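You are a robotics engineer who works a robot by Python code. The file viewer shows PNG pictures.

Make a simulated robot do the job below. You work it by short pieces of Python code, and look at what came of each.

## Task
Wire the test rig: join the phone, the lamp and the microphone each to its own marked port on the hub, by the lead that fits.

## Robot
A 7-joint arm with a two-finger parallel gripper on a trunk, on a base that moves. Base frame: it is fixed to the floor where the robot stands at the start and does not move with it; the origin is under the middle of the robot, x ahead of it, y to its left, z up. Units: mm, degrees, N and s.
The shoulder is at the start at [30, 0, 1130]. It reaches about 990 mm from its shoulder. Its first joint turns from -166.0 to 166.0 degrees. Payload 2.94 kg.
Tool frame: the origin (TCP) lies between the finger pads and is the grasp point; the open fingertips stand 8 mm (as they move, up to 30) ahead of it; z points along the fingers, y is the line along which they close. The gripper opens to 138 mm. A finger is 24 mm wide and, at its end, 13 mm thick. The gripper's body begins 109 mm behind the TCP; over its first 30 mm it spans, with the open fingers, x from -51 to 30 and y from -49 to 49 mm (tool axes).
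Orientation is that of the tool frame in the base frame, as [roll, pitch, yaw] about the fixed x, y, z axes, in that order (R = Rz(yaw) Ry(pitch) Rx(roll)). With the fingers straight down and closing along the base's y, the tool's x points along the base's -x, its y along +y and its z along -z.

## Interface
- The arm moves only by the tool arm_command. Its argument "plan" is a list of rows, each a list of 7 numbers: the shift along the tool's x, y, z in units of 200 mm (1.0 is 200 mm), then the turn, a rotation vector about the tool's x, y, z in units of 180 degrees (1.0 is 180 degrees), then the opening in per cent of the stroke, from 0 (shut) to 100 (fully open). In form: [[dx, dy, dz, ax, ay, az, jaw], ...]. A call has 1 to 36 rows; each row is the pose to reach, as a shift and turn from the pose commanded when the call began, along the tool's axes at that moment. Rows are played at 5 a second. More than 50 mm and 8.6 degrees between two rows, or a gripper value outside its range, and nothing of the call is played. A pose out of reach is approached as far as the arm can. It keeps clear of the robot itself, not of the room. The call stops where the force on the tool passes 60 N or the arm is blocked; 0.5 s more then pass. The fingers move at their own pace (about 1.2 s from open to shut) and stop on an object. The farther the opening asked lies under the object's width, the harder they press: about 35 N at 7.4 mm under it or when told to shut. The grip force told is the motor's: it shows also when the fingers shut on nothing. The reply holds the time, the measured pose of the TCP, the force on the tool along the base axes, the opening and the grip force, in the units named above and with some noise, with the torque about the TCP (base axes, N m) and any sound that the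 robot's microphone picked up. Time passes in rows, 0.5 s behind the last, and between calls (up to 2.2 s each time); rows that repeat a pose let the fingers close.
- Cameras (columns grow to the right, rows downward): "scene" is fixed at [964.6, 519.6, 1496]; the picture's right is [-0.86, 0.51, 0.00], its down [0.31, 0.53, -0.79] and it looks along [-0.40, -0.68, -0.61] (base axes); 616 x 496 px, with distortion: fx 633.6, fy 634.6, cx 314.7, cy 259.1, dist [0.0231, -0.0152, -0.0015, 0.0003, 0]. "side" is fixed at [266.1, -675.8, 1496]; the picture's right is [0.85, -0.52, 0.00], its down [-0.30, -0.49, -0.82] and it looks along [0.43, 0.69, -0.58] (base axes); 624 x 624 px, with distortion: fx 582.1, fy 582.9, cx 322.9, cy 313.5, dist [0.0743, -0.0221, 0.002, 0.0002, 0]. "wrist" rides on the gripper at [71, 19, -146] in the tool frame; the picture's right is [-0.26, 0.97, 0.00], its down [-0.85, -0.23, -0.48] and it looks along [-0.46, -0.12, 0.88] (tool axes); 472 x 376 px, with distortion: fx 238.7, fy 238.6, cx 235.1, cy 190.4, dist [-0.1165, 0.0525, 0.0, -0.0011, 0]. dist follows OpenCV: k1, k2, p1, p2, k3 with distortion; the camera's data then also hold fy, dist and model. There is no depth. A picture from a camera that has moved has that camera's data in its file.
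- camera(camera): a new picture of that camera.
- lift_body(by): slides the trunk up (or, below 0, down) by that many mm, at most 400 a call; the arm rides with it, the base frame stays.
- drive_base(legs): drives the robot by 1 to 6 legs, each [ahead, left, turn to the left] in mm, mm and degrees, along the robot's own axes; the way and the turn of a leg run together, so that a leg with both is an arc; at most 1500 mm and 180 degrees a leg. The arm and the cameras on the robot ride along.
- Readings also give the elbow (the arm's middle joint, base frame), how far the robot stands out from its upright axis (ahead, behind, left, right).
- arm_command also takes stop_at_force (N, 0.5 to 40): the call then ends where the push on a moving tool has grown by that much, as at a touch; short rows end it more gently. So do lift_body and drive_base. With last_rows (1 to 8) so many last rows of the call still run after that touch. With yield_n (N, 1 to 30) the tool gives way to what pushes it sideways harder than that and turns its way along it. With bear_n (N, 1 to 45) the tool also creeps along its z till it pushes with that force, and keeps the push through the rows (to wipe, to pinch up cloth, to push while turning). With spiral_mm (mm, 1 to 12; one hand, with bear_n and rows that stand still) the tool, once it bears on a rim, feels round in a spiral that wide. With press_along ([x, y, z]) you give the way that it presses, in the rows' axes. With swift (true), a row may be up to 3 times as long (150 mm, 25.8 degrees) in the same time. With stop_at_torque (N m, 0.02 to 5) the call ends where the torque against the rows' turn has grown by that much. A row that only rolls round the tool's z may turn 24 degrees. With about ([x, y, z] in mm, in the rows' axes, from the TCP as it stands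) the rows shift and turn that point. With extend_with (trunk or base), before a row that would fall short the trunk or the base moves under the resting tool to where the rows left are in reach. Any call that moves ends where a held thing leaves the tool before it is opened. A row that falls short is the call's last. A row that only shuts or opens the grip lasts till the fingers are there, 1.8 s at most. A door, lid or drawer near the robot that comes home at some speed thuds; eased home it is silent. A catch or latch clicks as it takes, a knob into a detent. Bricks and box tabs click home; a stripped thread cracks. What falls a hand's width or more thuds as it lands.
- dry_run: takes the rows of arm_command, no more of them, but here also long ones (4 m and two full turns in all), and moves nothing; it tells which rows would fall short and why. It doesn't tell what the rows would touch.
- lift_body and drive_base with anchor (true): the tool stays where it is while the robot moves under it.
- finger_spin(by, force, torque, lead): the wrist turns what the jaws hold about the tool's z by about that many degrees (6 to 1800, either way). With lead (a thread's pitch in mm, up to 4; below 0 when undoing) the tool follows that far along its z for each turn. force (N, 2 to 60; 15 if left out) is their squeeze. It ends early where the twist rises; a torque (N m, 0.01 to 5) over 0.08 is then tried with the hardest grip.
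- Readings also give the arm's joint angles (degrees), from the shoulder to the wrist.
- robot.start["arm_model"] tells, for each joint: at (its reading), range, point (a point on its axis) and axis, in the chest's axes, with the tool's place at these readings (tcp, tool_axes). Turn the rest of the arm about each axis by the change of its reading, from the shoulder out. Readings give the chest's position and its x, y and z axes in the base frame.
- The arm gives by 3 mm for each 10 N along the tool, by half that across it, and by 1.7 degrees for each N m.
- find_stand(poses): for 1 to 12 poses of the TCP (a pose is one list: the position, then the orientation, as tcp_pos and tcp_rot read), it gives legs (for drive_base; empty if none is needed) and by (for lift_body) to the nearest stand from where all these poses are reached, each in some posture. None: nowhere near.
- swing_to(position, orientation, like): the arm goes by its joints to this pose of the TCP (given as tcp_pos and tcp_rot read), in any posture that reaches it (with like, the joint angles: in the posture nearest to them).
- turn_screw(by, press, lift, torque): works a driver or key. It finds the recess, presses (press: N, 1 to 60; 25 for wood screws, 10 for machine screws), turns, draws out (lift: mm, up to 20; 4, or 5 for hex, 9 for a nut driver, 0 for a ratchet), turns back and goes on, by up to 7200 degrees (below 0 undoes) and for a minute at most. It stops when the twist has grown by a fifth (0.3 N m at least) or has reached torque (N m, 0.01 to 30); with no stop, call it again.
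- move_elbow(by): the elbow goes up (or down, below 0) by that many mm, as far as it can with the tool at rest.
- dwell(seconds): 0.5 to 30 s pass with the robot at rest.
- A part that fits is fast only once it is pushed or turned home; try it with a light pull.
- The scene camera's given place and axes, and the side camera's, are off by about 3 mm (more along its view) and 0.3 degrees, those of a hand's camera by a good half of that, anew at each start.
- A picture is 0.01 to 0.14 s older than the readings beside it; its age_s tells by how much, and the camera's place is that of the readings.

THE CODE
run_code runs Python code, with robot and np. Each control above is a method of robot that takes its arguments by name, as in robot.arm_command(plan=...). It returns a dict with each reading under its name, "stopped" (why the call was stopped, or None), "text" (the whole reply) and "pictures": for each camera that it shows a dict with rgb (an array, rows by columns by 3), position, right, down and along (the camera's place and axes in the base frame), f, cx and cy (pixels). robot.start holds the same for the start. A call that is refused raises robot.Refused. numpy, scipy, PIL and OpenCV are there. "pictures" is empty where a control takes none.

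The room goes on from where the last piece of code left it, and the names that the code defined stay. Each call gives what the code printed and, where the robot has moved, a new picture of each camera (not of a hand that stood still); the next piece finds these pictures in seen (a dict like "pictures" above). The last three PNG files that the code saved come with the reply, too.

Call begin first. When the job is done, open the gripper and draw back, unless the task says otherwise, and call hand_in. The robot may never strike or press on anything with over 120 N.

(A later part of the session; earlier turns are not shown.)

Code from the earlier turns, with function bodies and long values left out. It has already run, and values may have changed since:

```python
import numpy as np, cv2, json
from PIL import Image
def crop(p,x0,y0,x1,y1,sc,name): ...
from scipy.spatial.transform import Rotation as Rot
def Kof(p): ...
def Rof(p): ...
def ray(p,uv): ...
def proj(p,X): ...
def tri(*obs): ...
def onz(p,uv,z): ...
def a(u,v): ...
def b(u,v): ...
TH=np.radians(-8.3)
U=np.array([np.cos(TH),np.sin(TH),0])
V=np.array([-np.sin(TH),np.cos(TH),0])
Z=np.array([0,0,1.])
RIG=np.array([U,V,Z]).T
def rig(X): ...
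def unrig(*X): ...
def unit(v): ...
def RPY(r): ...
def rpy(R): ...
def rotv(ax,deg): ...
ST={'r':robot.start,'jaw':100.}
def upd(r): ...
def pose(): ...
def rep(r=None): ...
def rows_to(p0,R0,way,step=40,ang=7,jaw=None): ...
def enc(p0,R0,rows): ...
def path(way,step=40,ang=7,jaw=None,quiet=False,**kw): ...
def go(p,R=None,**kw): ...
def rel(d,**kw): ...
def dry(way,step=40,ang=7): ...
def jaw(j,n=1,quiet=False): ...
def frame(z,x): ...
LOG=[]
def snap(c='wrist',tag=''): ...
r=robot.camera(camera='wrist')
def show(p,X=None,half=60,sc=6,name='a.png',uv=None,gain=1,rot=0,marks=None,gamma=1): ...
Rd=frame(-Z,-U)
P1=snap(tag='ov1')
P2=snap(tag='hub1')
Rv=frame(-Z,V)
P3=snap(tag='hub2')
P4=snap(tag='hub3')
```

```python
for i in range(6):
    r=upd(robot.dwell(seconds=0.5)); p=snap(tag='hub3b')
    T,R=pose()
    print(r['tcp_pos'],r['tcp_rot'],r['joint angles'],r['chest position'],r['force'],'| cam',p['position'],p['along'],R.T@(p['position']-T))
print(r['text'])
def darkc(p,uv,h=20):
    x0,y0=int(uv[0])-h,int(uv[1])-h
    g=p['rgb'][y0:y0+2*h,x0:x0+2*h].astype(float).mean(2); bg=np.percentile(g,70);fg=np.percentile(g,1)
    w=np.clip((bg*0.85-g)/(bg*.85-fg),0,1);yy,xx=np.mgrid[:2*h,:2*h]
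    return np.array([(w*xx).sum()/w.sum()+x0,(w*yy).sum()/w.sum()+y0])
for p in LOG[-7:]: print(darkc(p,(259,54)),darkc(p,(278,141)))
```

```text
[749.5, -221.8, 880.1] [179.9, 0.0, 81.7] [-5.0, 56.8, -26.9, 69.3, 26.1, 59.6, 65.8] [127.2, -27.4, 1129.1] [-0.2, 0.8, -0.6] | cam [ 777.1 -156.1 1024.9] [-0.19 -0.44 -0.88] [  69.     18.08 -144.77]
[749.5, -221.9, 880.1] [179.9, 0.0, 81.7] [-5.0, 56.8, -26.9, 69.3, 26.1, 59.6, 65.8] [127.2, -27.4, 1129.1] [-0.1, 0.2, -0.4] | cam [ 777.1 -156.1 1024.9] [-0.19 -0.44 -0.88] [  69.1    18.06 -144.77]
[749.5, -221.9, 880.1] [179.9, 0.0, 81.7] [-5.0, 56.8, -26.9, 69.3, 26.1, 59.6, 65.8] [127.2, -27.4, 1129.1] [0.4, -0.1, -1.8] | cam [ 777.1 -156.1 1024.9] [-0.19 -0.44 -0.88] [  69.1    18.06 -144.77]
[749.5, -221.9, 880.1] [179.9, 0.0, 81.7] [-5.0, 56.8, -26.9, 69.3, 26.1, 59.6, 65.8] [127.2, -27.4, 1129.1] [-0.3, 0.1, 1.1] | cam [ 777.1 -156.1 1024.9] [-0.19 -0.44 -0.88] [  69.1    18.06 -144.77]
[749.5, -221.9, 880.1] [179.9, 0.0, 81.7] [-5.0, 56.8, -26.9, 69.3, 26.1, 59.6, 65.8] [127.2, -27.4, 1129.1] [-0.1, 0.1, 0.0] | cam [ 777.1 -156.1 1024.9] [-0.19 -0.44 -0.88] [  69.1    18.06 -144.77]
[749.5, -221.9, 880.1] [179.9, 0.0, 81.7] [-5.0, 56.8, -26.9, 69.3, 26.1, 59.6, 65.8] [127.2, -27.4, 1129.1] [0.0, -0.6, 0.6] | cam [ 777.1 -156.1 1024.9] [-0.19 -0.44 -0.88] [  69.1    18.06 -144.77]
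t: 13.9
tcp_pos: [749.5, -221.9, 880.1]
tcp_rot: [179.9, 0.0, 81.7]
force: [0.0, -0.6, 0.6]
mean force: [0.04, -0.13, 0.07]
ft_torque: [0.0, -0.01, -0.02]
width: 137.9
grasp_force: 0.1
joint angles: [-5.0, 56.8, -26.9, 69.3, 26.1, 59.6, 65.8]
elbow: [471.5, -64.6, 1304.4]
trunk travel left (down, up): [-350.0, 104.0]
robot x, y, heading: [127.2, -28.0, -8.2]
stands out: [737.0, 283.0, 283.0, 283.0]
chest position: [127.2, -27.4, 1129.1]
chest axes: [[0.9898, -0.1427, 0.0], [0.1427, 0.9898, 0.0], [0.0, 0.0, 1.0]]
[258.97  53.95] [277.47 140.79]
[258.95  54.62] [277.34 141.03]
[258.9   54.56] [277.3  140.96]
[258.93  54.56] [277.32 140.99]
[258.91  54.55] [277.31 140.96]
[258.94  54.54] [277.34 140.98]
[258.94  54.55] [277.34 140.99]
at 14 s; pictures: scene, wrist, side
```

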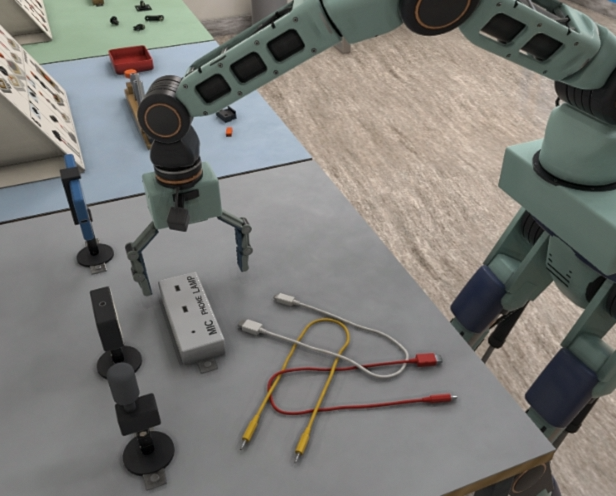

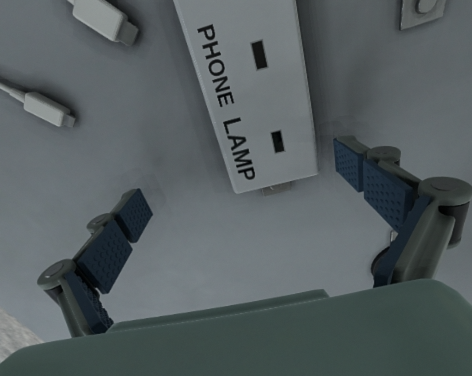

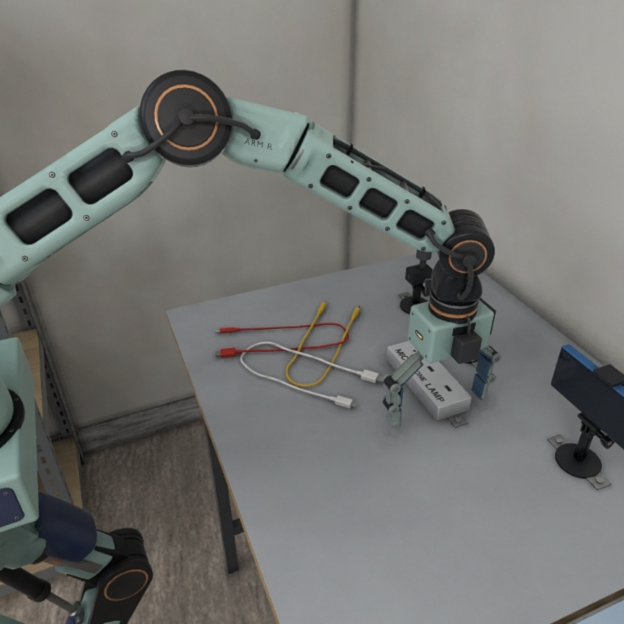

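```python
def boxpts(x,y,z,d=10):
    g=[np.linspace(a,b,max(2,int(abs(b-a)/d)+1)) for a,b in (x,y,z)]
    P=np.array(np.meshgrid(*g,indexing='ij')).reshape(3,-1).T
    m=(P[:,0]==x[0])|(P[:,0]==x[1])|(P[:,1]==y[0])|(P[:,1]==y[1])|(P[:,2]==z[0])|(P[:,2]==z[1]);return P[m]
def cylpts(r,z0,z1):
    return np.array([[r*np.cos(t),r*np.sin(t),z] for z in np.arange(z0,z1+1,10) for t in np.arange(0,6.28,.3)])
def tipz(w): return 8+22*(1-(w/138)**2)
def toolpts(w):
    t=tipz(w);P={}
    P['fing']=np.vstack([boxpts((-12,12),(s_*w/2,s_*(w/2+13)),(t-30,t),4) for s_ in (1,-1)])
    P['fing2']=np.vstack([boxpts((-14,14),(s_*w/2,s_*(w/2+22)),(t-85,t-30),6) for s_ in (1,-1)]+[boxpts((-14,14),(-w/2-22,w/2+22),(-109,t-85),8)])
    P['body']=np.vstack([boxpts((-30,30),(-49,49),(-178,-109)),boxpts((-51,-30),(-20,20),(-165,-112))])
    P['cam']=boxpts((55,105),(0,42),(-185,-138))
    P['wrist']=cylpts(52,-330,-180)
    return P
OBS={'hub':((772,832),(-125,38),(850,881)),'lamp':((878,925),(-38,36),(850,968)),'lampbase':((870,935),(-55,55),(850,858)),
     'mic':((872,920),(130,182),(850,1008)),'micbase':((868,935),(100,212),(850,858)),'phone':((872,935),(-345,-178),(905,1010)),'phstand':((870,935),(-315,-205),(850,905)),
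     'table':((448,1100),(-900,340),(800,850)),'wall':((1105,1300),(-900,900),(0,2500))}
def clear(p,R,w=None,skip=()):
    w=ST['jaw']*1.38 if w is None else w;out=[]
    for k,P in toolpts(w).items():
        Q=rig(P@R.T+p)
        for o,bx in OBS.items():
            if o in skip or (k,o) in skip: continue
            lo=np.array([b_[0] for b_ in bx]);hi=np.array([b_[1] for b_ in bx])
            d=np.maximum(lo-Q,Q-hi);dd=np.where((d>0).any(1),np.linalg.norm(np.maximum(d,0),axis=1),d.max(1))
            out.append((round(float(dd.min()),1),k,o))
    return sorted(out)
def clearpath(way,w=None,skip=()):
    p0,R0=pose();rows=rows_to(p0,R0,way,15,5)
    return min((clear(p,R,w,skip)[0],i,len(rows)) for i,(p,R,j) in enumerate(rows))
CAM=np.array([71,19,-146.])
def look(X,R,dist,dirt=(-0.25,-0.11,0.96)):
    return np.array(X,float)-R@(CAM+dist*unit(dirt))
def view(way,tag,minc=15,n=1):
    c=clearpath(way)
    if c[0][0]<minc: print('NOT moved',tag,c);return None
    d=dry(way)
    if not d.startswith('every'): print('NOT moved',tag,d);return None
    path(way,quiet=True);upd(robot.dwell(seconds=0.6));p=snap(tag=tag);p['q']=ST['r']['joint angles']
    print(tag,len(LOG)-1,c[0],'err',pose()[0]-way[-1][0],p['q'],ST['r']['stopped'] or '');return p
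rel([0,0,90])
HP=unrig(803,-42,881)
def tilt(az,el,roll=0):
    # tool z leans by el from straight down toward rig azimuth az; camera on the low side; then roll about z
    h=np.cos(np.radians(az))*U+np.sin(np.radians(az))*V;e=np.radians(el)
    return frame(-Z*np.cos(e)+h*np.sin(e),-h*np.cos(e)-Z*np.sin(e))@rotv([0,0,1],roll)
CAL=[]
for az,el,roll,dist in [(-90,0,0,250),(-60,20,0,250),(-30,30,0,230),(0,45,0,230),(0,55,0,250),(0,25,0,220),(30,30,0,240),(60,25,0,250),(0,0,0,260),(0,25,50,260),(0,25,-50,260)]:
    R=tilt(az,el,roll);p=view([(look(HP,R,dist),R)],'cal')
    if p: CAL.append(p)
def sheet(ps,X,half,sc,cols,name,**kw):
    ims=[show(p,X,half,sc,name=None,**kw) for p in ps]
    while len(ims)%cols: ims.append(ims[0]*0)
    Image.fromarray(np.vstack([np.hstack(ims[i:i+cols]) for i in range(0,len(ims),cols)])).save(name)
sheet(CAL,HP,90,2,4,'a.png')
```

```text
t 15.0 pos [746.7, -223.6, 969.1] rig [ 771.16 -113.47  969.1 ] rot [179.8, 0.0, 81.7] F [0.0, -1.0, -0.2] T [0.01, -0.01, 0.02] w 137.9 g 0.1 q [-5.7, 49.9, -28.8, 66.8, 23.3, 68.6, 67.5]  
NOT moved cal ((0.4, 'fing', 'lamp'), 5, 6)
NOT moved cal ((2.2, 'fing', 'lamp'), 7, 8)
cal 10 (22.7, 'fing', 'lamp') err [ 4.65  1.77 -1.24] [-27.2, 38.6, -28.7, 98.2, -1.4, 22.4, 38.9] 
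cal 11 (46.6, 'fing', 'lamp') err [-1.38 -0.41  1.04] [-3.8, 29.9, -9.0, 121.3, -20.7, -17.2, 20.4] 
cal 12 (54.6, 'fing', 'hub') err [-0.95  1.24 -1.54] [-9.8, 31.6, -15.2, 132.0, -11.6, -38.5, 13.6] 
cal 13 (51.1, 'fing', 'hub') err [-0.   -1.54  1.33] [19.4, 36.9, 21.9, 97.7, -28.3, 24.2, 19.3] 
cal 14 (56.6, 'fing', 'hub') err [-1.32 -0.65 -0.52] [48.4, 44.6, 50.0, 99.5, -26.5, 27.2, -23.2] 
cal 15 (47.8, 'fing2', 'phone') err [ 0.32  1.54 -0.95] [49.1, 57.7, 59.9, 79.8, -29.1, 54.7, -55.2] 
cal 16 (49.8, 'fing2', 'phone') err [0.97 0.77 1.12] [17.1, 55.5, 34.0, 54.8, -28.3, 76.3, 11.1] 
cal 17 (47.6, 'fing', 'lamp') err [ 1.03 -0.9   0.65] [21.5, 31.4, 23.0, 100.4, -22.4, 26.9, 63.8] 
cal 18 (55.7, 'fing', 'lamp') err [-2.1  -0.74 -1.  ] [36.5, 35.7, 44.3, 104.2, -48.1, 30.9, -15.0]
at 38 s; pictures: scene, wrist, side, a.png
```

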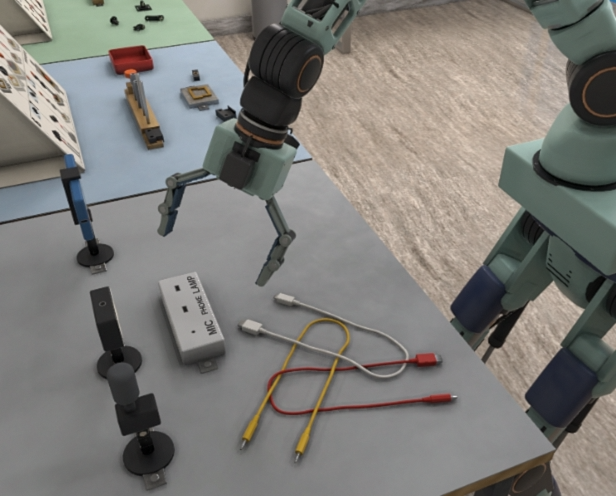

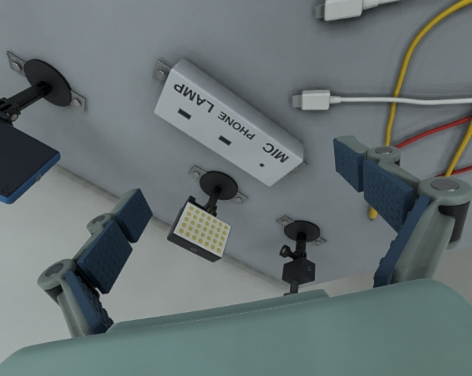

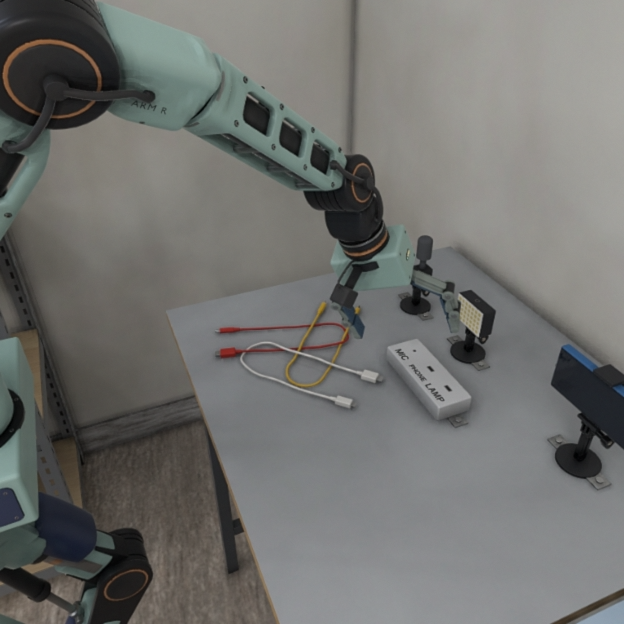

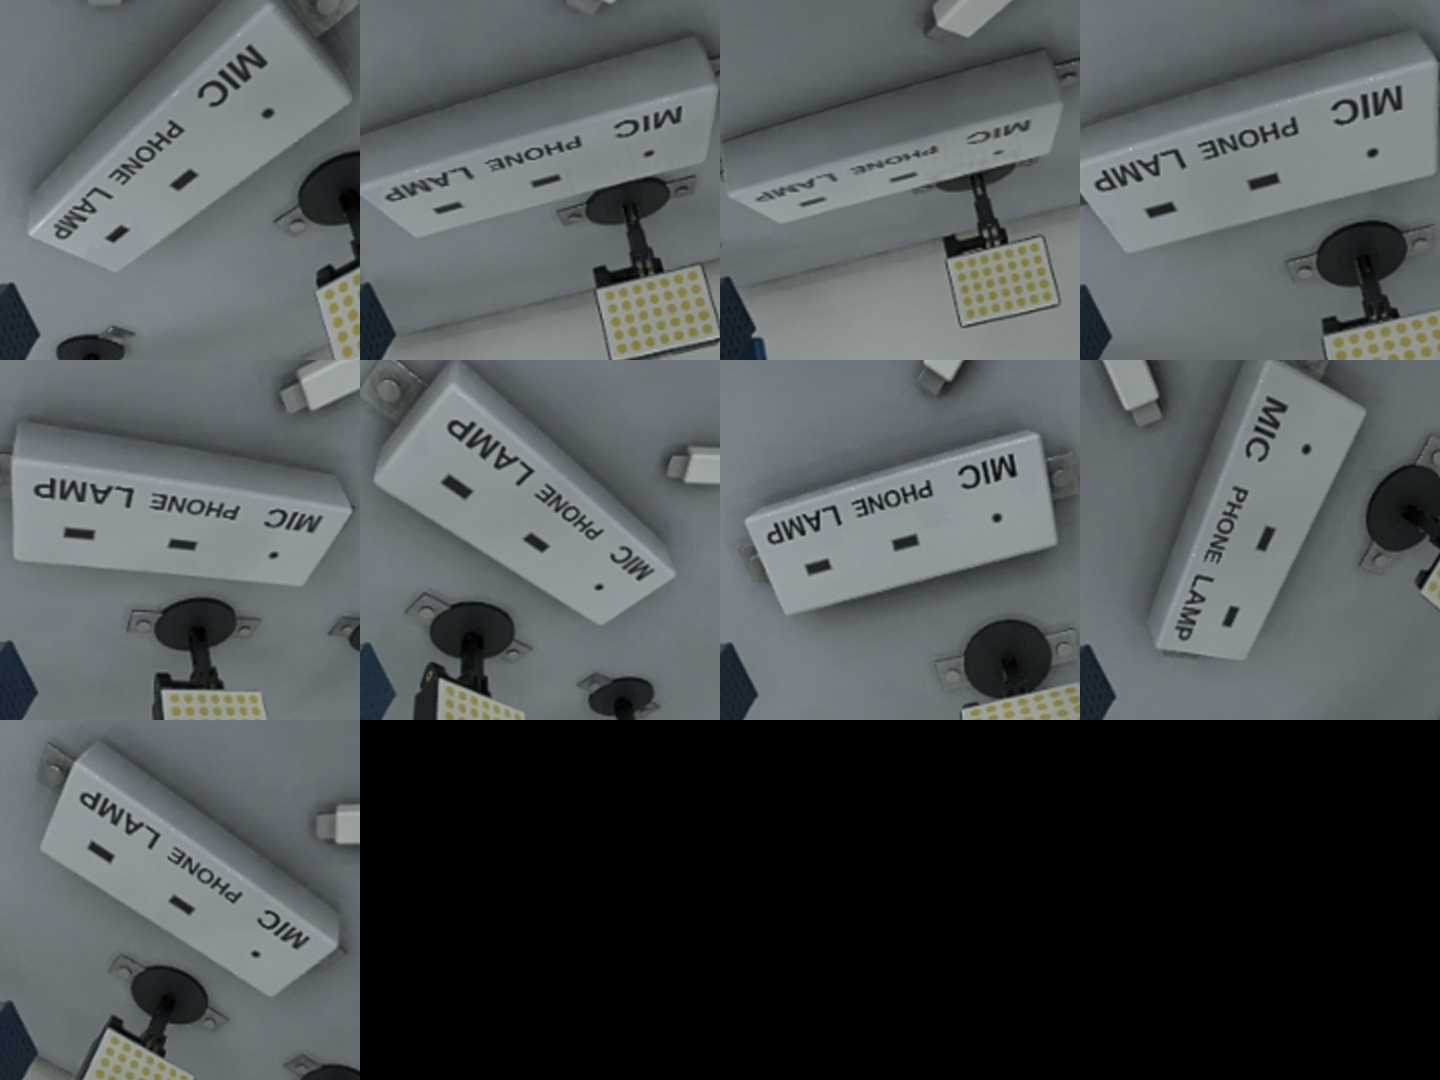

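```python
from scipy.optimize import least_squares
from scipy import ndimage as ndi
def rect(p,O,ex,ey,hx,hy,res=.2):
    xs=np.arange(-hx,hx+1e-6,res);ys=np.arange(-hy,hy+1e-6,res);gx,gy=np.meshgrid(xs,ys)
    X=O+gx[...,None]*ex+gy[...,None]*ey;uv=proj(p,X.reshape(-1,3)).reshape(*gx.shape,2).astype(np.float32)
    return cv2.remap(p['rgb'].astype(np.float32),uv[...,0],uv[...,1],cv2.INTER_CUBIC),X
def blob(p,O,hx=11,hy=12):
    im,X=rect(p,O,U,V,hx,hy);g=im.mean(2);bg=np.percentile(g,70);fg=g.min()
    if bg<40 or fg>bg*.8: return None
    m=g<(bg+fg)/2;l,n=ndi.label(m);best=None
    for i in range(1,n+1):
        mm=l==i
        if mm[0].any() or mm[-1].any() or mm[:,0].any() or mm[:,-1].any() or mm.sum()<50: continue
        c=X[mm].mean(0)
        if best is None or np.linalg.norm(c-O)<np.linalg.norm(best-O): best=c
    return best
obs=[]
VIEWS=[P1,P2,P3,LOG[9]]+CAL
for i,p in enumerate(VIEWS):
    row=[]
    for j,v in enumerate((-92,-42,8)):
        c=blob(p,unrig(803,v+2,881),12,14)
        if c is not None: obs.append((i,j,proj(p,c)[0]))
        row.append(None if c is None else rig(c)[:2])
    T,R=p['tcp'];print(i,row,R.T@(p['position']-T),Rot.from_matrix(R.T@Rof(p).T).as_rotvec(degrees=True))
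def corr(p,x,mode):
    q=dict(p)
    if mode=='cam': Rc=Rof(p).T;C=np.array(p['position'])
    else: T,R=p['tcp'];Rc=R@RC0;C=T+R@CAM
    q['position']=C+Rc@x[:3];Rn=Rc@Rot.from_rotvec(np.radians(x[3:6])).as_matrix()
    q['right'],q['down'],q['along']=Rn.T;return q
RC0=Rot.from_matrix([p['tcp'][1].T@Rof(p).T for p in VIEWS]).mean().as_matrix()
for mode in ('cam','tcp'):
    def res(x):
        Q=[corr(p,x,mode) for p in VIEWS]
        return np.concatenate([proj(Q[i],x[6+3*j:9+3*j])[0]-uv for i,j,uv in obs]+[x[:3]/2*.3,x[3:6]/.25*.3])
    so=least_squares(res,np.concatenate([np.zeros(6)]+[unrig(803,v,881) for v in (-92,-42,8)]))
    print(mode,so.x[:6],rig(so.x[6:].reshape(3,3)),'rms',np.sqrt((so.fun[:-6]**2).mean()),np.abs(so.fun).max())
```

```text
0 [array([806.85, -91.34]), array([806.67, -40.89]), array([806.44,   9.54])] [  72.36   18.75 -146.7 ] [-19.97 -25.98 102.65]
1 [array([804.32, -90.59]), array([804.01, -40.29]), array([803.69,   9.98])] [  73.12   19.69 -143.91] [-19.93 -26.09 102.61]
2 [array([807.07, -89.68]), array([806.8 , -39.96]), None] [  70.95   18.68 -144.57] [-19.82 -26.03 102.67]
3 [array([805.77, -90.83]), array([805.53, -40.62]), None] [  69.1    18.06 -144.77] [-19.87 -26.03 102.77]
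4 [array([804.14, -90.69]), array([803.85, -40.66]), array([803.61,   9.47])] [  71.65   16.94 -146.7 ] [-19.83 -26.07 102.73]
5 [array([803.65, -89.56]), array([803.42, -39.58]), array([803.14,  10.39])] [  71.66   19.29 -145.76] [-20.07 -25.79 102.74]
6 [array([799.84, -89.31]), array([799.66, -39.87]), array([799.21,   9.19])] [  71.08   18.75 -145.46] [-19.88 -25.96 102.76]
7 [array([804.  , -90.45]), array([803.71, -40.49]), array([803.41,   9.41])] [  71.82   19.17 -144.33] [-19.97 -25.98 102.66]
8 [array([805.64, -91.04]), array([805.46, -40.77]), array([805.28,   9.47])] [  70.16   19.46 -145.3 ] [-19.97 -25.98 102.73]
9 [array([805.61, -91.72]), array([805.53, -42.1 ]), array([805.39,   7.7 ])] [  70.73   19.23 -144.29] [-19.79 -26.17 102.79]
10 [array([804.8 , -90.19]), array([804.46, -40.36]), array([804.19,   9.57])] [  71.77   18.73 -144.15] [-19.83 -26.   102.6 ]
11 [array([805.91, -90.58]), array([805.76, -40.13]), array([805.55,  10.22])] [  70.94   19.   -147.27] [-19.83 -25.96 102.79]
12 [array([804.77, -90.64]), array([804.58, -40.57]), array([804.35,   9.67])] [  70.15   19.16 -146.61] [-19.94 -26.04 102.77]
cam [ 0.53  0.73  1.21  0.16 -0.13 -0.17] [[805.96 -90.98 880.13]
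 [805.71 -40.89 879.85]
 [805.19   9.41 879.89]] rms 0.6343792674680855 1.1666229113294833
tcp [ 2.44  0.49  4.34  0.24 -0.58 -0.44] [[807.01 -90.89 879.9 ]
 [806.74 -41.08 879.61]
 [806.69   8.77 879.1 ]] rms 0.4500771273048483 1.00563802632621
at 38 s; pictures: none, as the robot has not moved
```

```python
def corr(p,x,mode='avg'):
    q=dict(p);T,R=p['tcp']
    Rc=Rot.from_matrix([Rof(p).T,R@RC0]).mean().as_matrix();C=(np.array(p['position'])+T+R@CAM)/2
    q['position']=C+Rc@x[:3];Rn=Rc@Rot.from_rotvec(np.radians(x[3:6])).as_matrix()
    q['right'],q['down'],q['along']=Rn.T;return q
def res(x):
    Q=[corr(p,x) for p in VIEWS]
    return np.concatenate([proj(Q[i],x[6+3*j:9+3*j])[0]-uv for i,j,uv in obs]+[x[:3]/2*.3,x[3:6]/.25*.3])
so=least_squares(res,np.concatenate([np.zeros(6)]+[unrig(803,v,881) for v in (-92,-42,8)]))
print(so.x[:6],rig(so.x[6:].reshape(3,3)),'rms',np.sqrt((so.fun[:-6]**2).mean()),np.abs(so.fun).max())
HE=so.x[:6].copy()
def C(p): return corr(p,HE)
OBS['hub']=((772,834),(-123,41),(850,881))
MJ=unrig(880,158,925)
MV=[]
for az,el,roll,dist in [(0,45,0,230),(0,60,0,200),(30,55,0,200),(-20,55,0,200)]:
    R=tilt(az,el,roll);p=view([(look(MJ,R,dist),R)],'mic')
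    if p: MV.append(p)
sheet([C(p) for p in MV],MJ,70,5,2,'a.png',gamma=.6)
```

```text
[ 1.5   0.47  2.97  0.18 -0.36 -0.31] [[806.46 -90.89 880.03]
 [806.19 -41.   879.75]
 [805.92   9.04 879.5 ]] rms 0.31899516701133246 0.6805760214358543
mic 19 (40.8, 'fing', 'mic') err [-0.14  0.7   3.14] [-26.6, 36.5, -9.1, 97.6, -69.6, 10.6, 86.9] 
mic 20 (38.9, 'fing', 'mic') err [ 0.76  0.39 -1.89] [-67.1, 70.6, -68.8, 104.8, -32.9, -27.9, 94.1] 
mic 21 (18.4, 'fing2', 'lamp') err [ 0.98 -2.33 -0.62] [-50.7, 70.1, -71.1, 100.3, -47.4, -64.5, 81.0] 
mic 22 (19.1, 'fing2', 'lamp') err [-1.05  1.99  1.68] [-50.6, 51.5, -34.1, 90.0, -63.7, 19.0, 113.4]
at 48 s; pictures: scene, wrist, side, a.png
```

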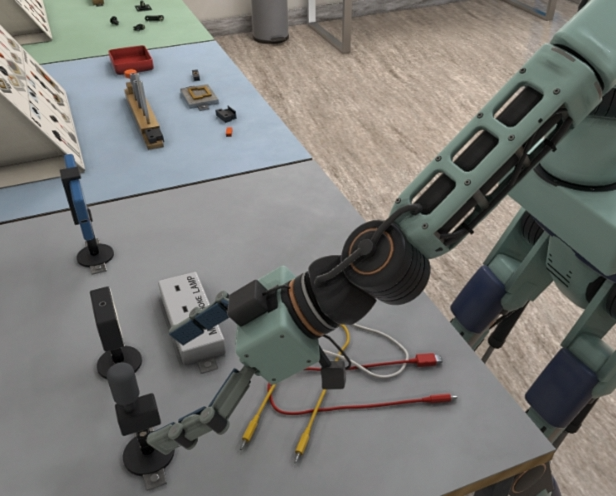

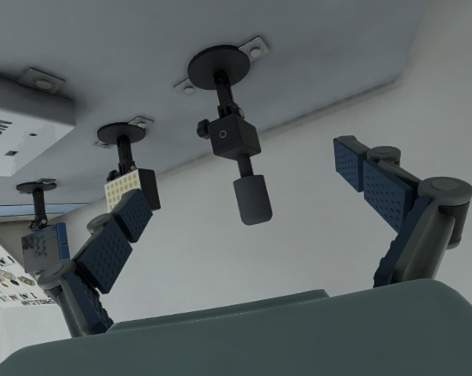

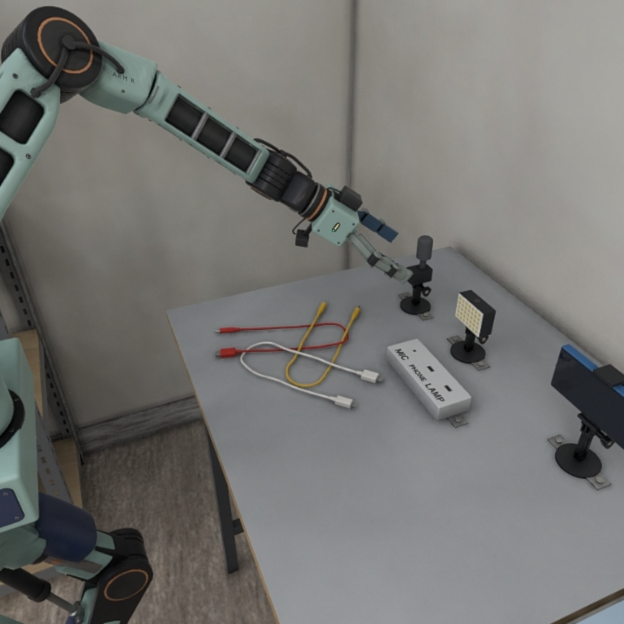

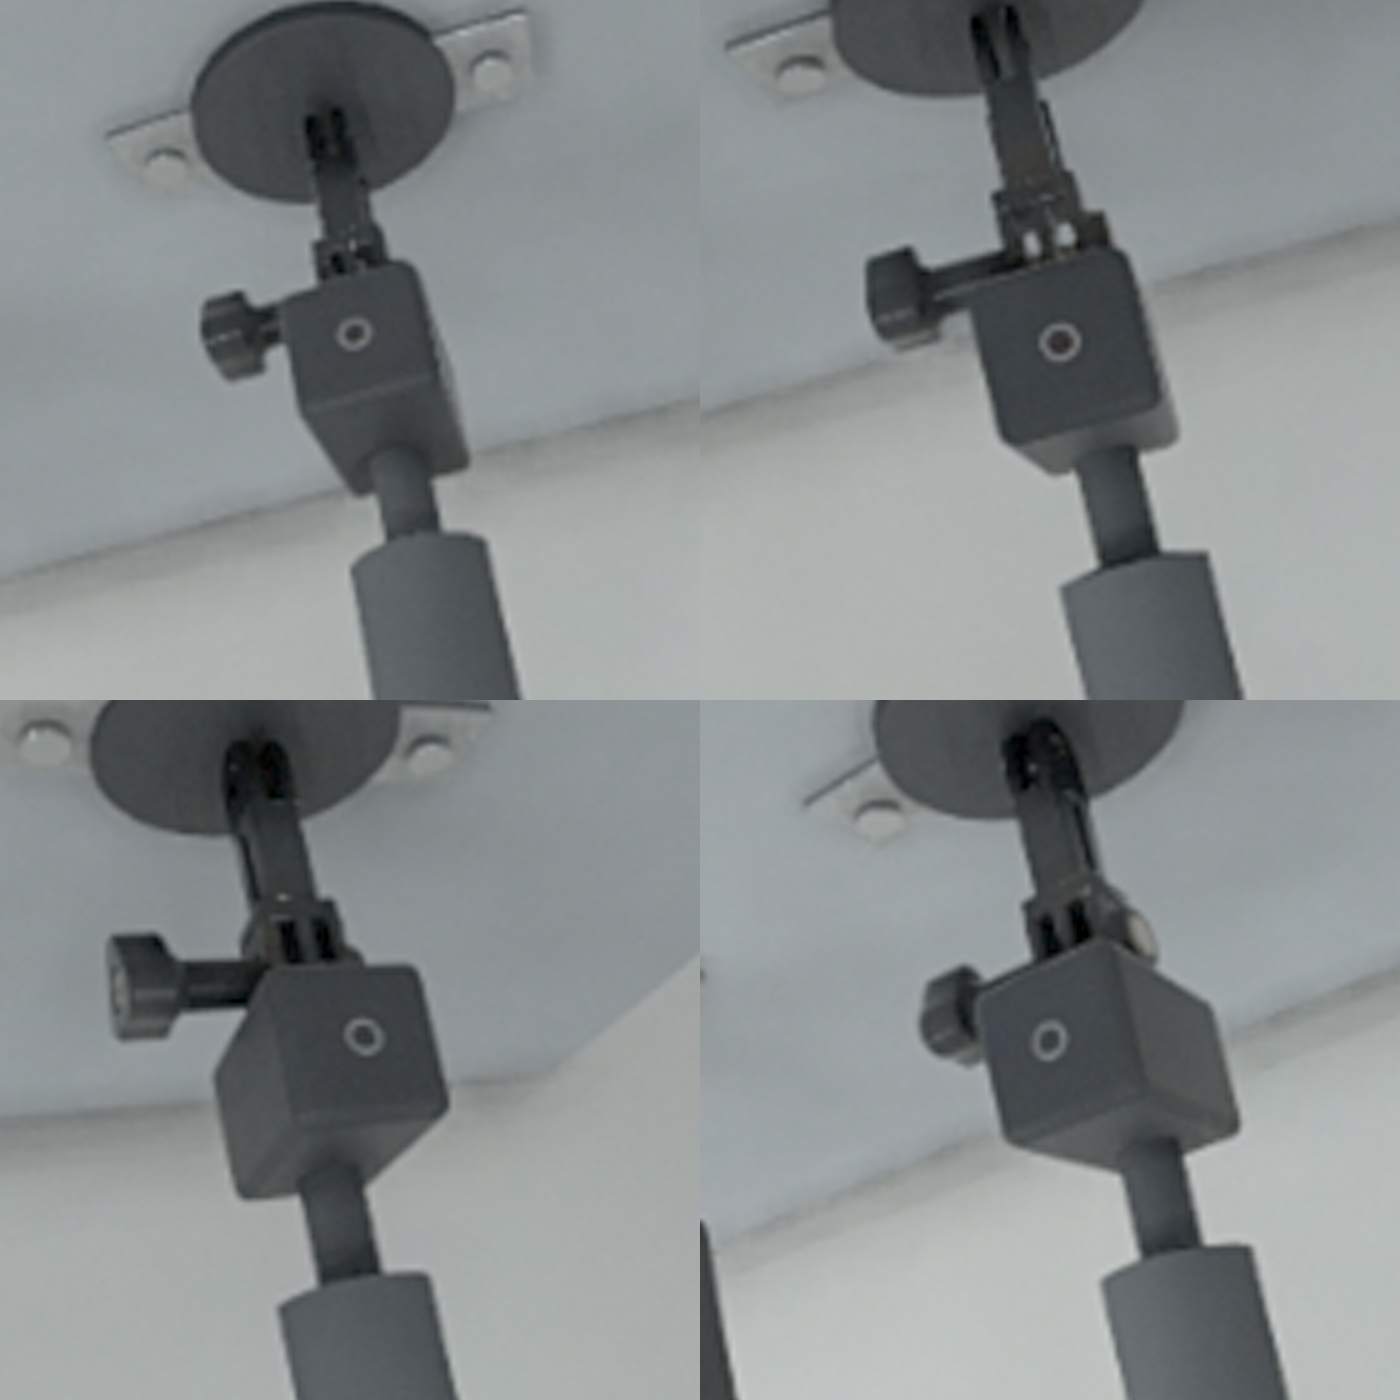

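```python
def sheetuv(ps,X,half,sc,cols,pts):
    out=[]
    for (x,y) in pts:
        i=int(x//(2*half*sc))+cols*int(y//(2*half*sc));p=ps[i];uv=proj(p,X)[0]
        x0=int(round(uv[0]))-half;y0=int(round(uv[1]))-half
        out.append((p,(x0+(x%(2*half*sc)-(sc-1)/2)/sc,y0+(y%(2*half*sc)-(sc-1)/2)/sc)))
    return out
def stri(ps,X,half,sc,cols,pts,name=''):
    Y,e=tri(*sheetuv(ps,X,half,sc,cols,pts));print(name,rig(Y),e);return Y
Q=[C(p) for p in MV]
MICJ=stri(Q,MJ,70,5,2,[(354,333),(1059,342),(364,1037),(1049,1041)],'jack')
stri(Q,MJ,70,5,2,[(413,257),(1124,246),(417,965),(1117,942)],'bot +v')
stri(Q,MJ,70,5,2,[(276,291),(968,280),(272,966),(975,993)],'bot -v')
stri(Q,MJ,70,5,2,[(301,409),(1003,443),(297,1124),(1004,1140)],'top -v')
stri(Q,MJ,70,5,2,[(440,372),(1162,403),(450,1108),(1147,1109)],'top +v')
stri(Q,MJ,70,5,2,[(470,463),(1179,440),(1241,1130)],'top +v back')
stri(Q,MJ,70,5,2,[(353,495),(1051,475),(238,1198)],'top -v back')
stri(Q,MJ,70,5,2,[(165,166),(801,74),(44,742),(879,820)],'screw -v')
stri(Q,MJ,70,5,2,[(490,70),(430,757)],'screw +v')
LJ=unrig(908,-2,959)
LV=[]
rel([-60,0,80],quiet=True)
for az,el,roll,dist in [(0,30,0,230),(0,10,0,240),(30,20,0,240),(-30,20,0,240)]:
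    R=tilt(az,el,roll);p=view([(look(LJ,R,dist),R)],'lamp')
    if p: LV.append(p)
sheet([C(p) for p in LV],LJ,70,5,2,'a.png',gamma=.6)
```

```text
jack [876.23 159.49 924.39] [0.48 0.18 0.19 0.31]
bot +v [878.97 173.11 910.99] [1.43 0.23 0.24 1.38]
bot -v [877.36 146.86 910.52] [1.02 0.59 0.48 0.44]
top -v [878.02 146.62 936.86] [1.34 0.73 0.88 0.11]
top +v [877.22 172.86 937.97] [2.12 0.28 1.16 2.83]
top +v back [915.79 173.2  937.48] [0.6  0.18 0.59]
top -v back [918.86 146.85 936.87] [0.67 0.75 0.4 ]
screw -v [898.12 121.03 855.34] [0.53 0.36 0.22 0.43]
screw +v [897.4  196.47 855.5 ] [0.65 0.65]
lamp 23 (16.6, 'fing', 'mic') err [ 1.42 -0.18 -0.34] [10.6, 41.2, 19.4, 75.2, -22.7, 36.8, 15.9] 
lamp 24 (45.4, 'fing', 'mic') err [-2.51  0.   -1.24] [1.9, 67.9, 20.8, 15.9, -19.9, 85.9, 3.4] 
lamp 25 (51.9, 'fing', 'mic') err [-0.79 -0.22 -0.05] [17.0, 53.0, 31.0, 51.1, -16.0, 62.5, -25.7] 
lamp 26 (45.5, 'fing', 'mic') err [1.13 0.66 2.15] [-3.3, 54.0, 7.1, 44.1, -19.3, 67.3, 42.1]
at 58 s; pictures: scene, wrist, side, a.png
```

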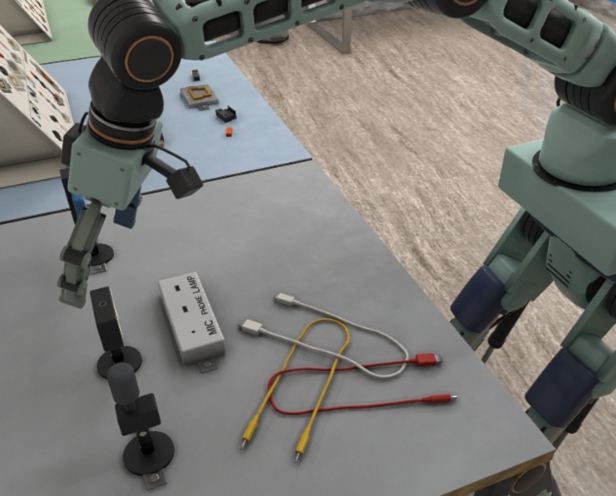

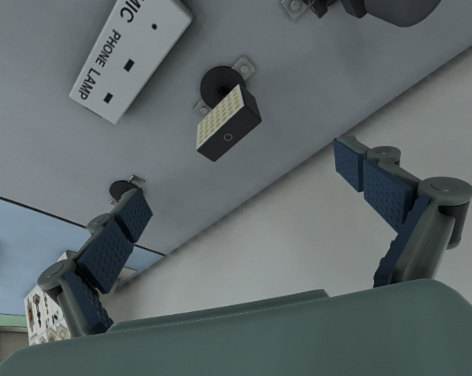

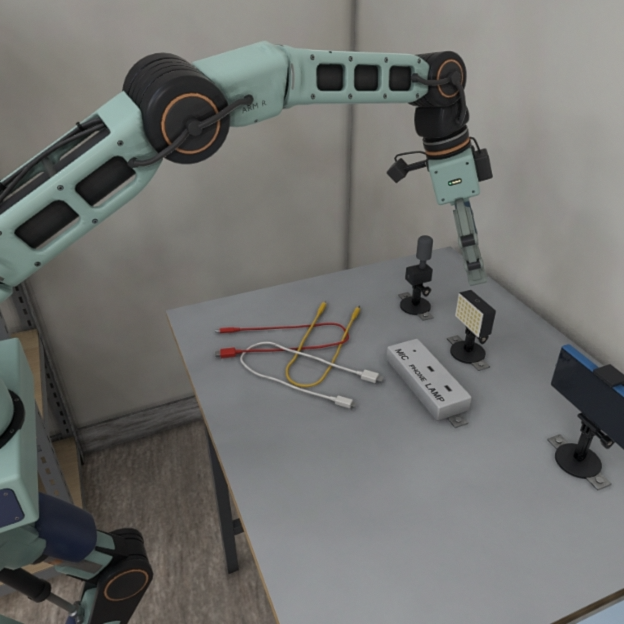

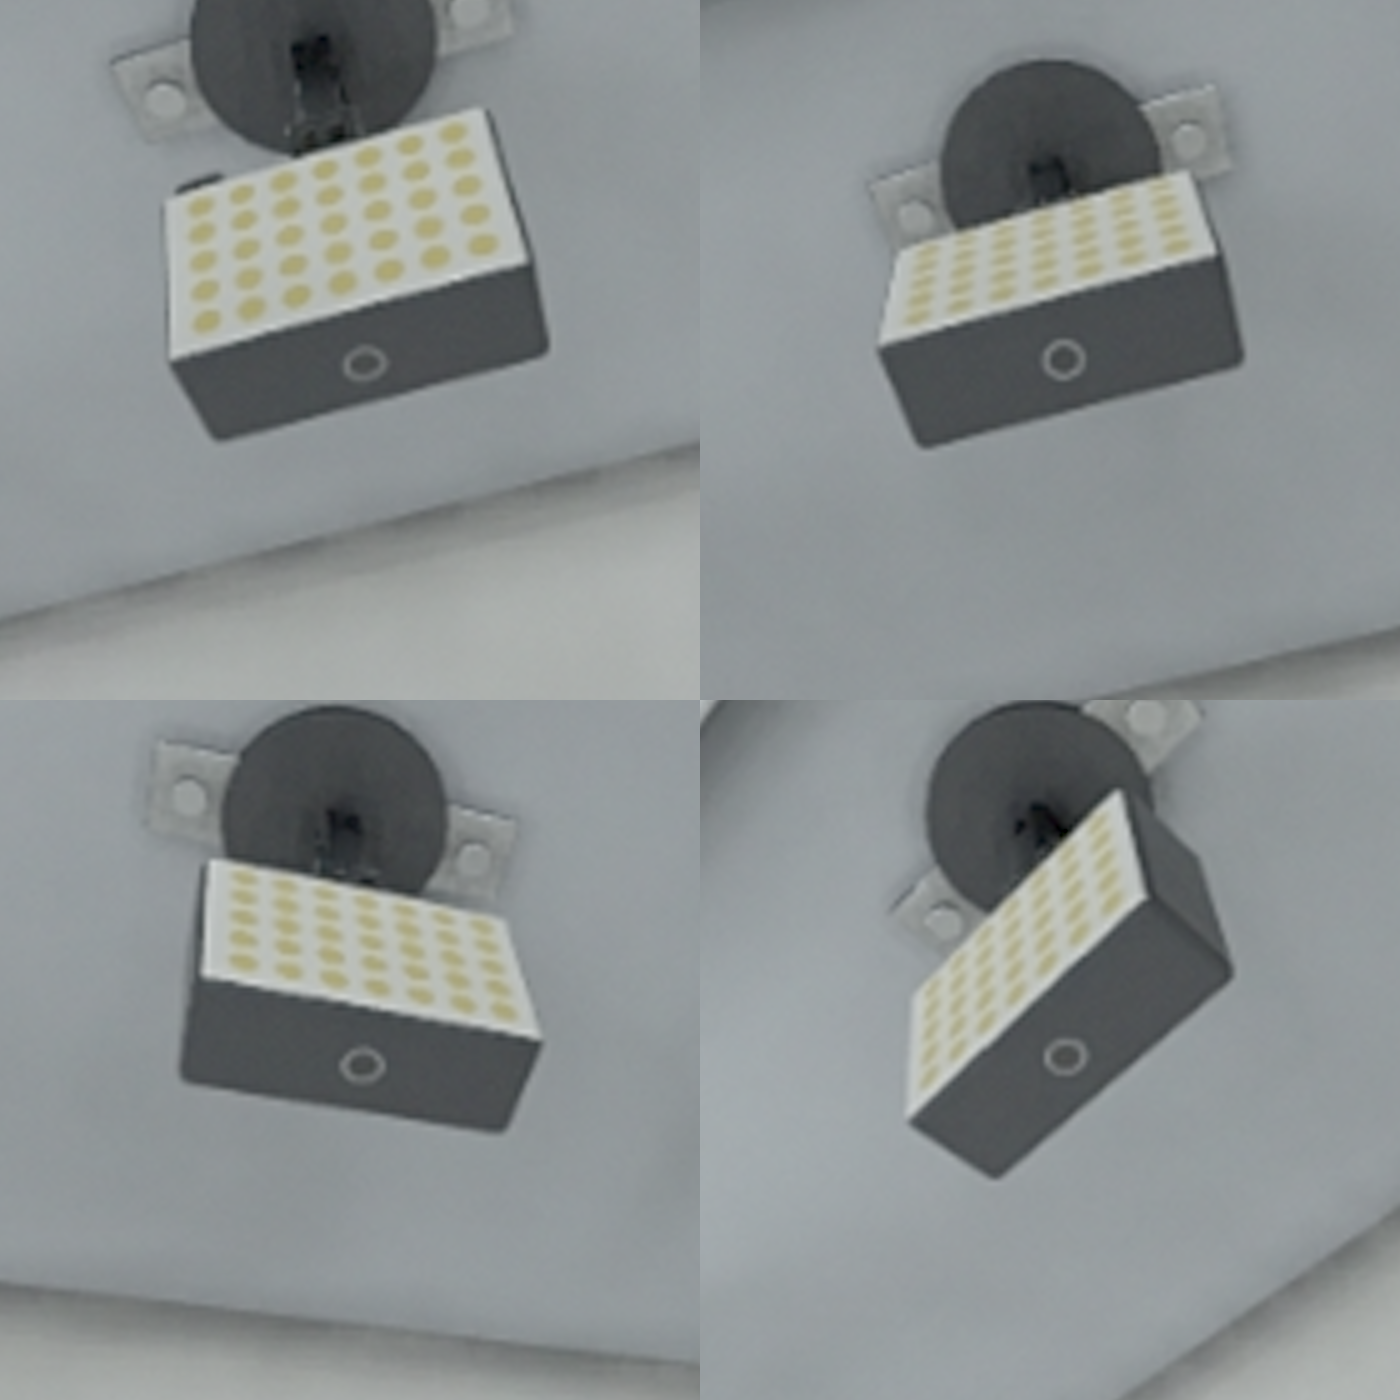

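```python
Q=[C(p) for p in LV]
LAMPJ=stri(Q,LJ,70,5,2,[(364,362),(1063,359),(362,1066),(1065,1056)],'jack')
l1=stri(Q,LJ,70,5,2,[(171,360),(881,345),(202,975),(909,1120)],'top -v')
l2=stri(Q,LJ,70,5,2,[(527,261),(1218,252),(541,1038),(1147,893)],'top +v')
l3=stri(Q,LJ,70,5,2,[(166,201),(901,250),(210,859),(913,995)],'bot -v')
l4=stri(Q,LJ,70,5,2,[(483,107),(1189,172),(500,918),(1120,790)],'bot +v')
stri(Q,LJ,70,5,2,[(216,442),(922,449),(179,1082),(996,1181)],'back -v')
stri(Q,LJ,70,5,2,[(552,353),(1246,362),(504,1135),(1236,973)],'back +v')
up=unit(l1+l2-l3-l4);print('up',rig(up),np.degrees(np.arctan2(rig(up)[0],up[2])),'side',rig(unit(l2+l4-l1-l3)))
PJ=unrig(905,-185,955)
PV=[]
go(unrig(820,-60,1040),quiet=True)
for az,el,roll,dist in [(-30,45,0,230),(-45,55,0,240),(-60,45,0,240),(-80,40,0,260),(-15,55,0,230)]:
    R=tilt(az,el,roll);p=view([(look(PJ,R,dist),R)],'phone')
    if p: PV.append(p)
sheet([C(p) for p in PV],PJ,80,3,3,'a.png',gamma=.6)
```

```text
jack [908.92  -0.1  961.35] [0.41 0.35 0.6  0.44]
top -v [896.94 -33.18 959.93] [0.34 0.29 0.8  0.47]
top +v [896.77  33.23 958.96] [0.77 0.29 0.77 0.63]
bot -v [896.04 -33.22 914.68] [0.68 0.26 0.38 0.33]
bot +v [897.23  32.44 911.47] [0.39 0.22 0.67 0.09]
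back -v [921.37 -33.72 959.49] [0.33 0.21 0.4  0.27]
back +v [920.74  34.09 959.22] [0.31 0.28 0.32 0.42]
up [0.   0.01 1.  ] 0.2696235849081178 side [ 0.01  1.   -0.03]
phone 27 (26.1, 'fing', 'phone') err [-3.04 -1.97 -1.86] [-5.3, 38.6, -15.9, 89.6, -36.4, 15.0, 58.8] 
phone 28 (33.0, 'fing', 'phone') err [1.01 0.64 0.72] [-32.3, 50.2, -43.9, 90.0, -39.9, 17.1, 91.6] 
phone 29 (42.3, 'fing', 'phone') err [0.2  0.36 1.21] [-17.5, 53.3, -27.0, 64.2, -25.5, 47.3, 79.5] 
NOT moved phone would fall short: row 1 (row 1: the arm is stretched; short by 4.0 mm and 3.0 degrees; no clear posture reaches the last pose from here; it does with the base 100.0 mm ahead and 0.0 to the left; it does with the tool turned by [0.0, -11.0, 10.0] degrees about the base axes; with extend_with the robot looks for a place from which the rows are in reach)
phone 30 (22.8, 'fing', 'phone') err [ 0.81 -0.96 -1.01] [-22.4, 44.5, -45.8, 103.7, -44.9, -22.5, 68.8]
at 66 s; pictures: scene, wrist, side, a.png
```

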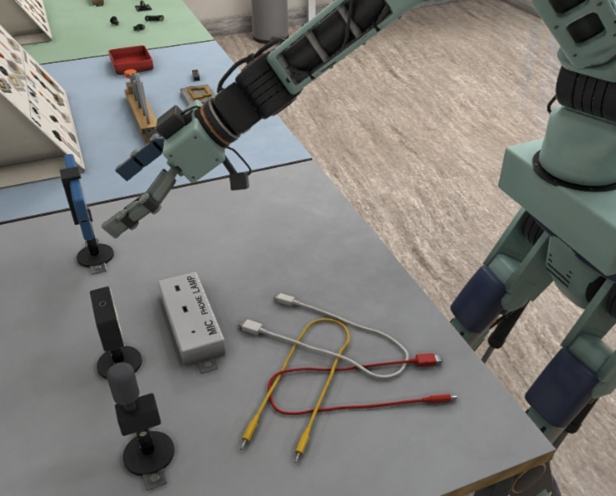

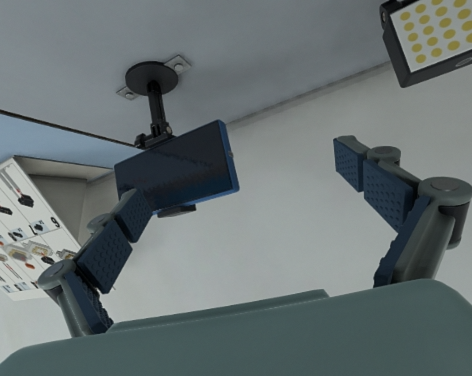

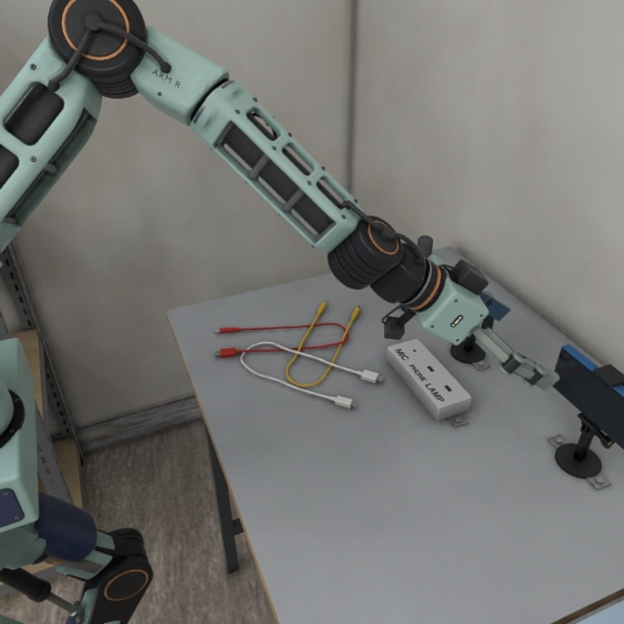

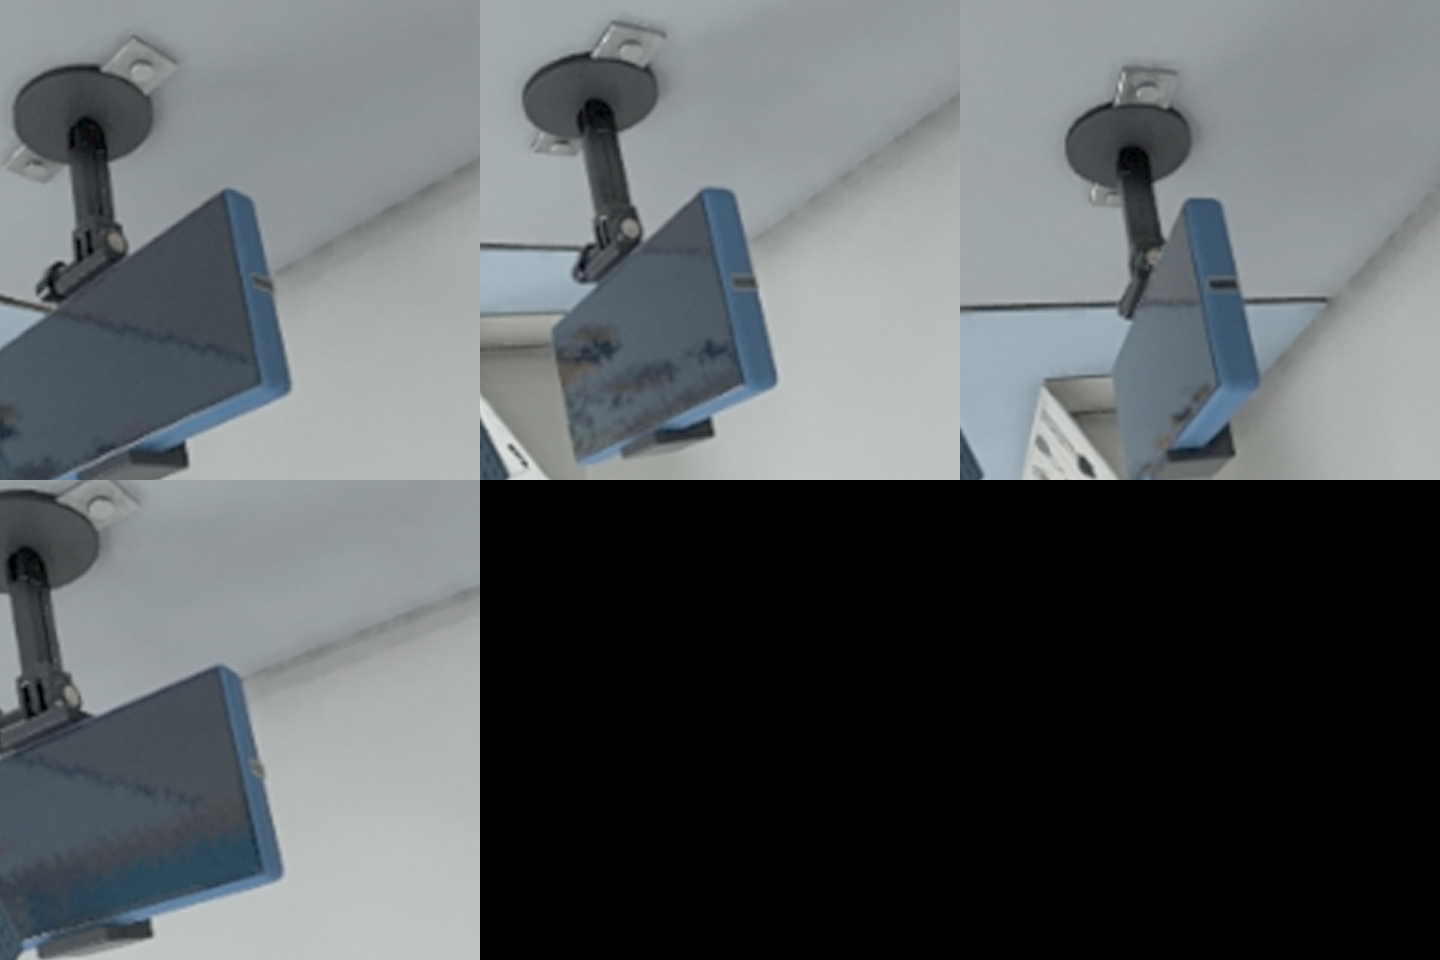

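```python
Q=[C(p) for p in PV]
PHJ=stri(Q,PJ,80,3,3,[(263,283),(744,283),(1222,284),(257,768)],'jack')
stri(Q,PJ,80,3,3,[(221,191),(700,190),(1184,202),(218,666)],'screen bot +v')
stri(Q,PJ,80,3,3,[(260,381),(744,380),(1217,385),(262,872)],'screen top +v')
stri(Q,PJ,80,3,3,[(292,393),(778,387),(1260,389),(284,878)],'back top +v')
stri(Q,PJ,80,3,3,[(247,196),(734,191),(1220,200),(239,676)],'back bot +v')
stri(Q,PJ,80,3,3,[(141,71),(631,49),(1147,93),(101,509)],'screw +v')
stri(Q,PJ,80,3,3,[(36,169),(556,148),(1110,197)],'screw -v')
stri(Q,PJ,80,3,3,[(551,328),(1113,370)],'screen bot -v')
ims=[rect(p,PHJ,U,-Z,14,45,.1)[0] for p in Q]
Image.fromarray(np.clip(255*(np.clip(np.hstack(ims),0,255)/255)**.6,0,255).astype(np.uint8)).save('a.png')
```

```text
jack [ 909.98 -184.96  969.55] [1.07 0.3  0.84 0.6 ]
screen bot +v [ 903.44 -188.61  935.53] [0.49 0.69 1.01 0.22]
screen top +v [ 903.27 -187.81 1002.29] [1.06 1.39 1.56 0.83]
back top +v [ 916.22 -186.75 1004.8 ] [1.23 0.41 1.56 0.39]
back bot +v [ 915.91 -187.26  934.9 ] [1.92 0.51 1.27 0.72]
screw +v [ 909.98 -223.2   855.16] [1.   0.93 0.84 1.1 ]
screw -v [ 904.69 -291.54  860.65] [0.8  1.01 0.22]
screen bot -v [ 905.37 -337.77  934.55] [1.09 1.09]
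at 66 s; pictures: a.png
```

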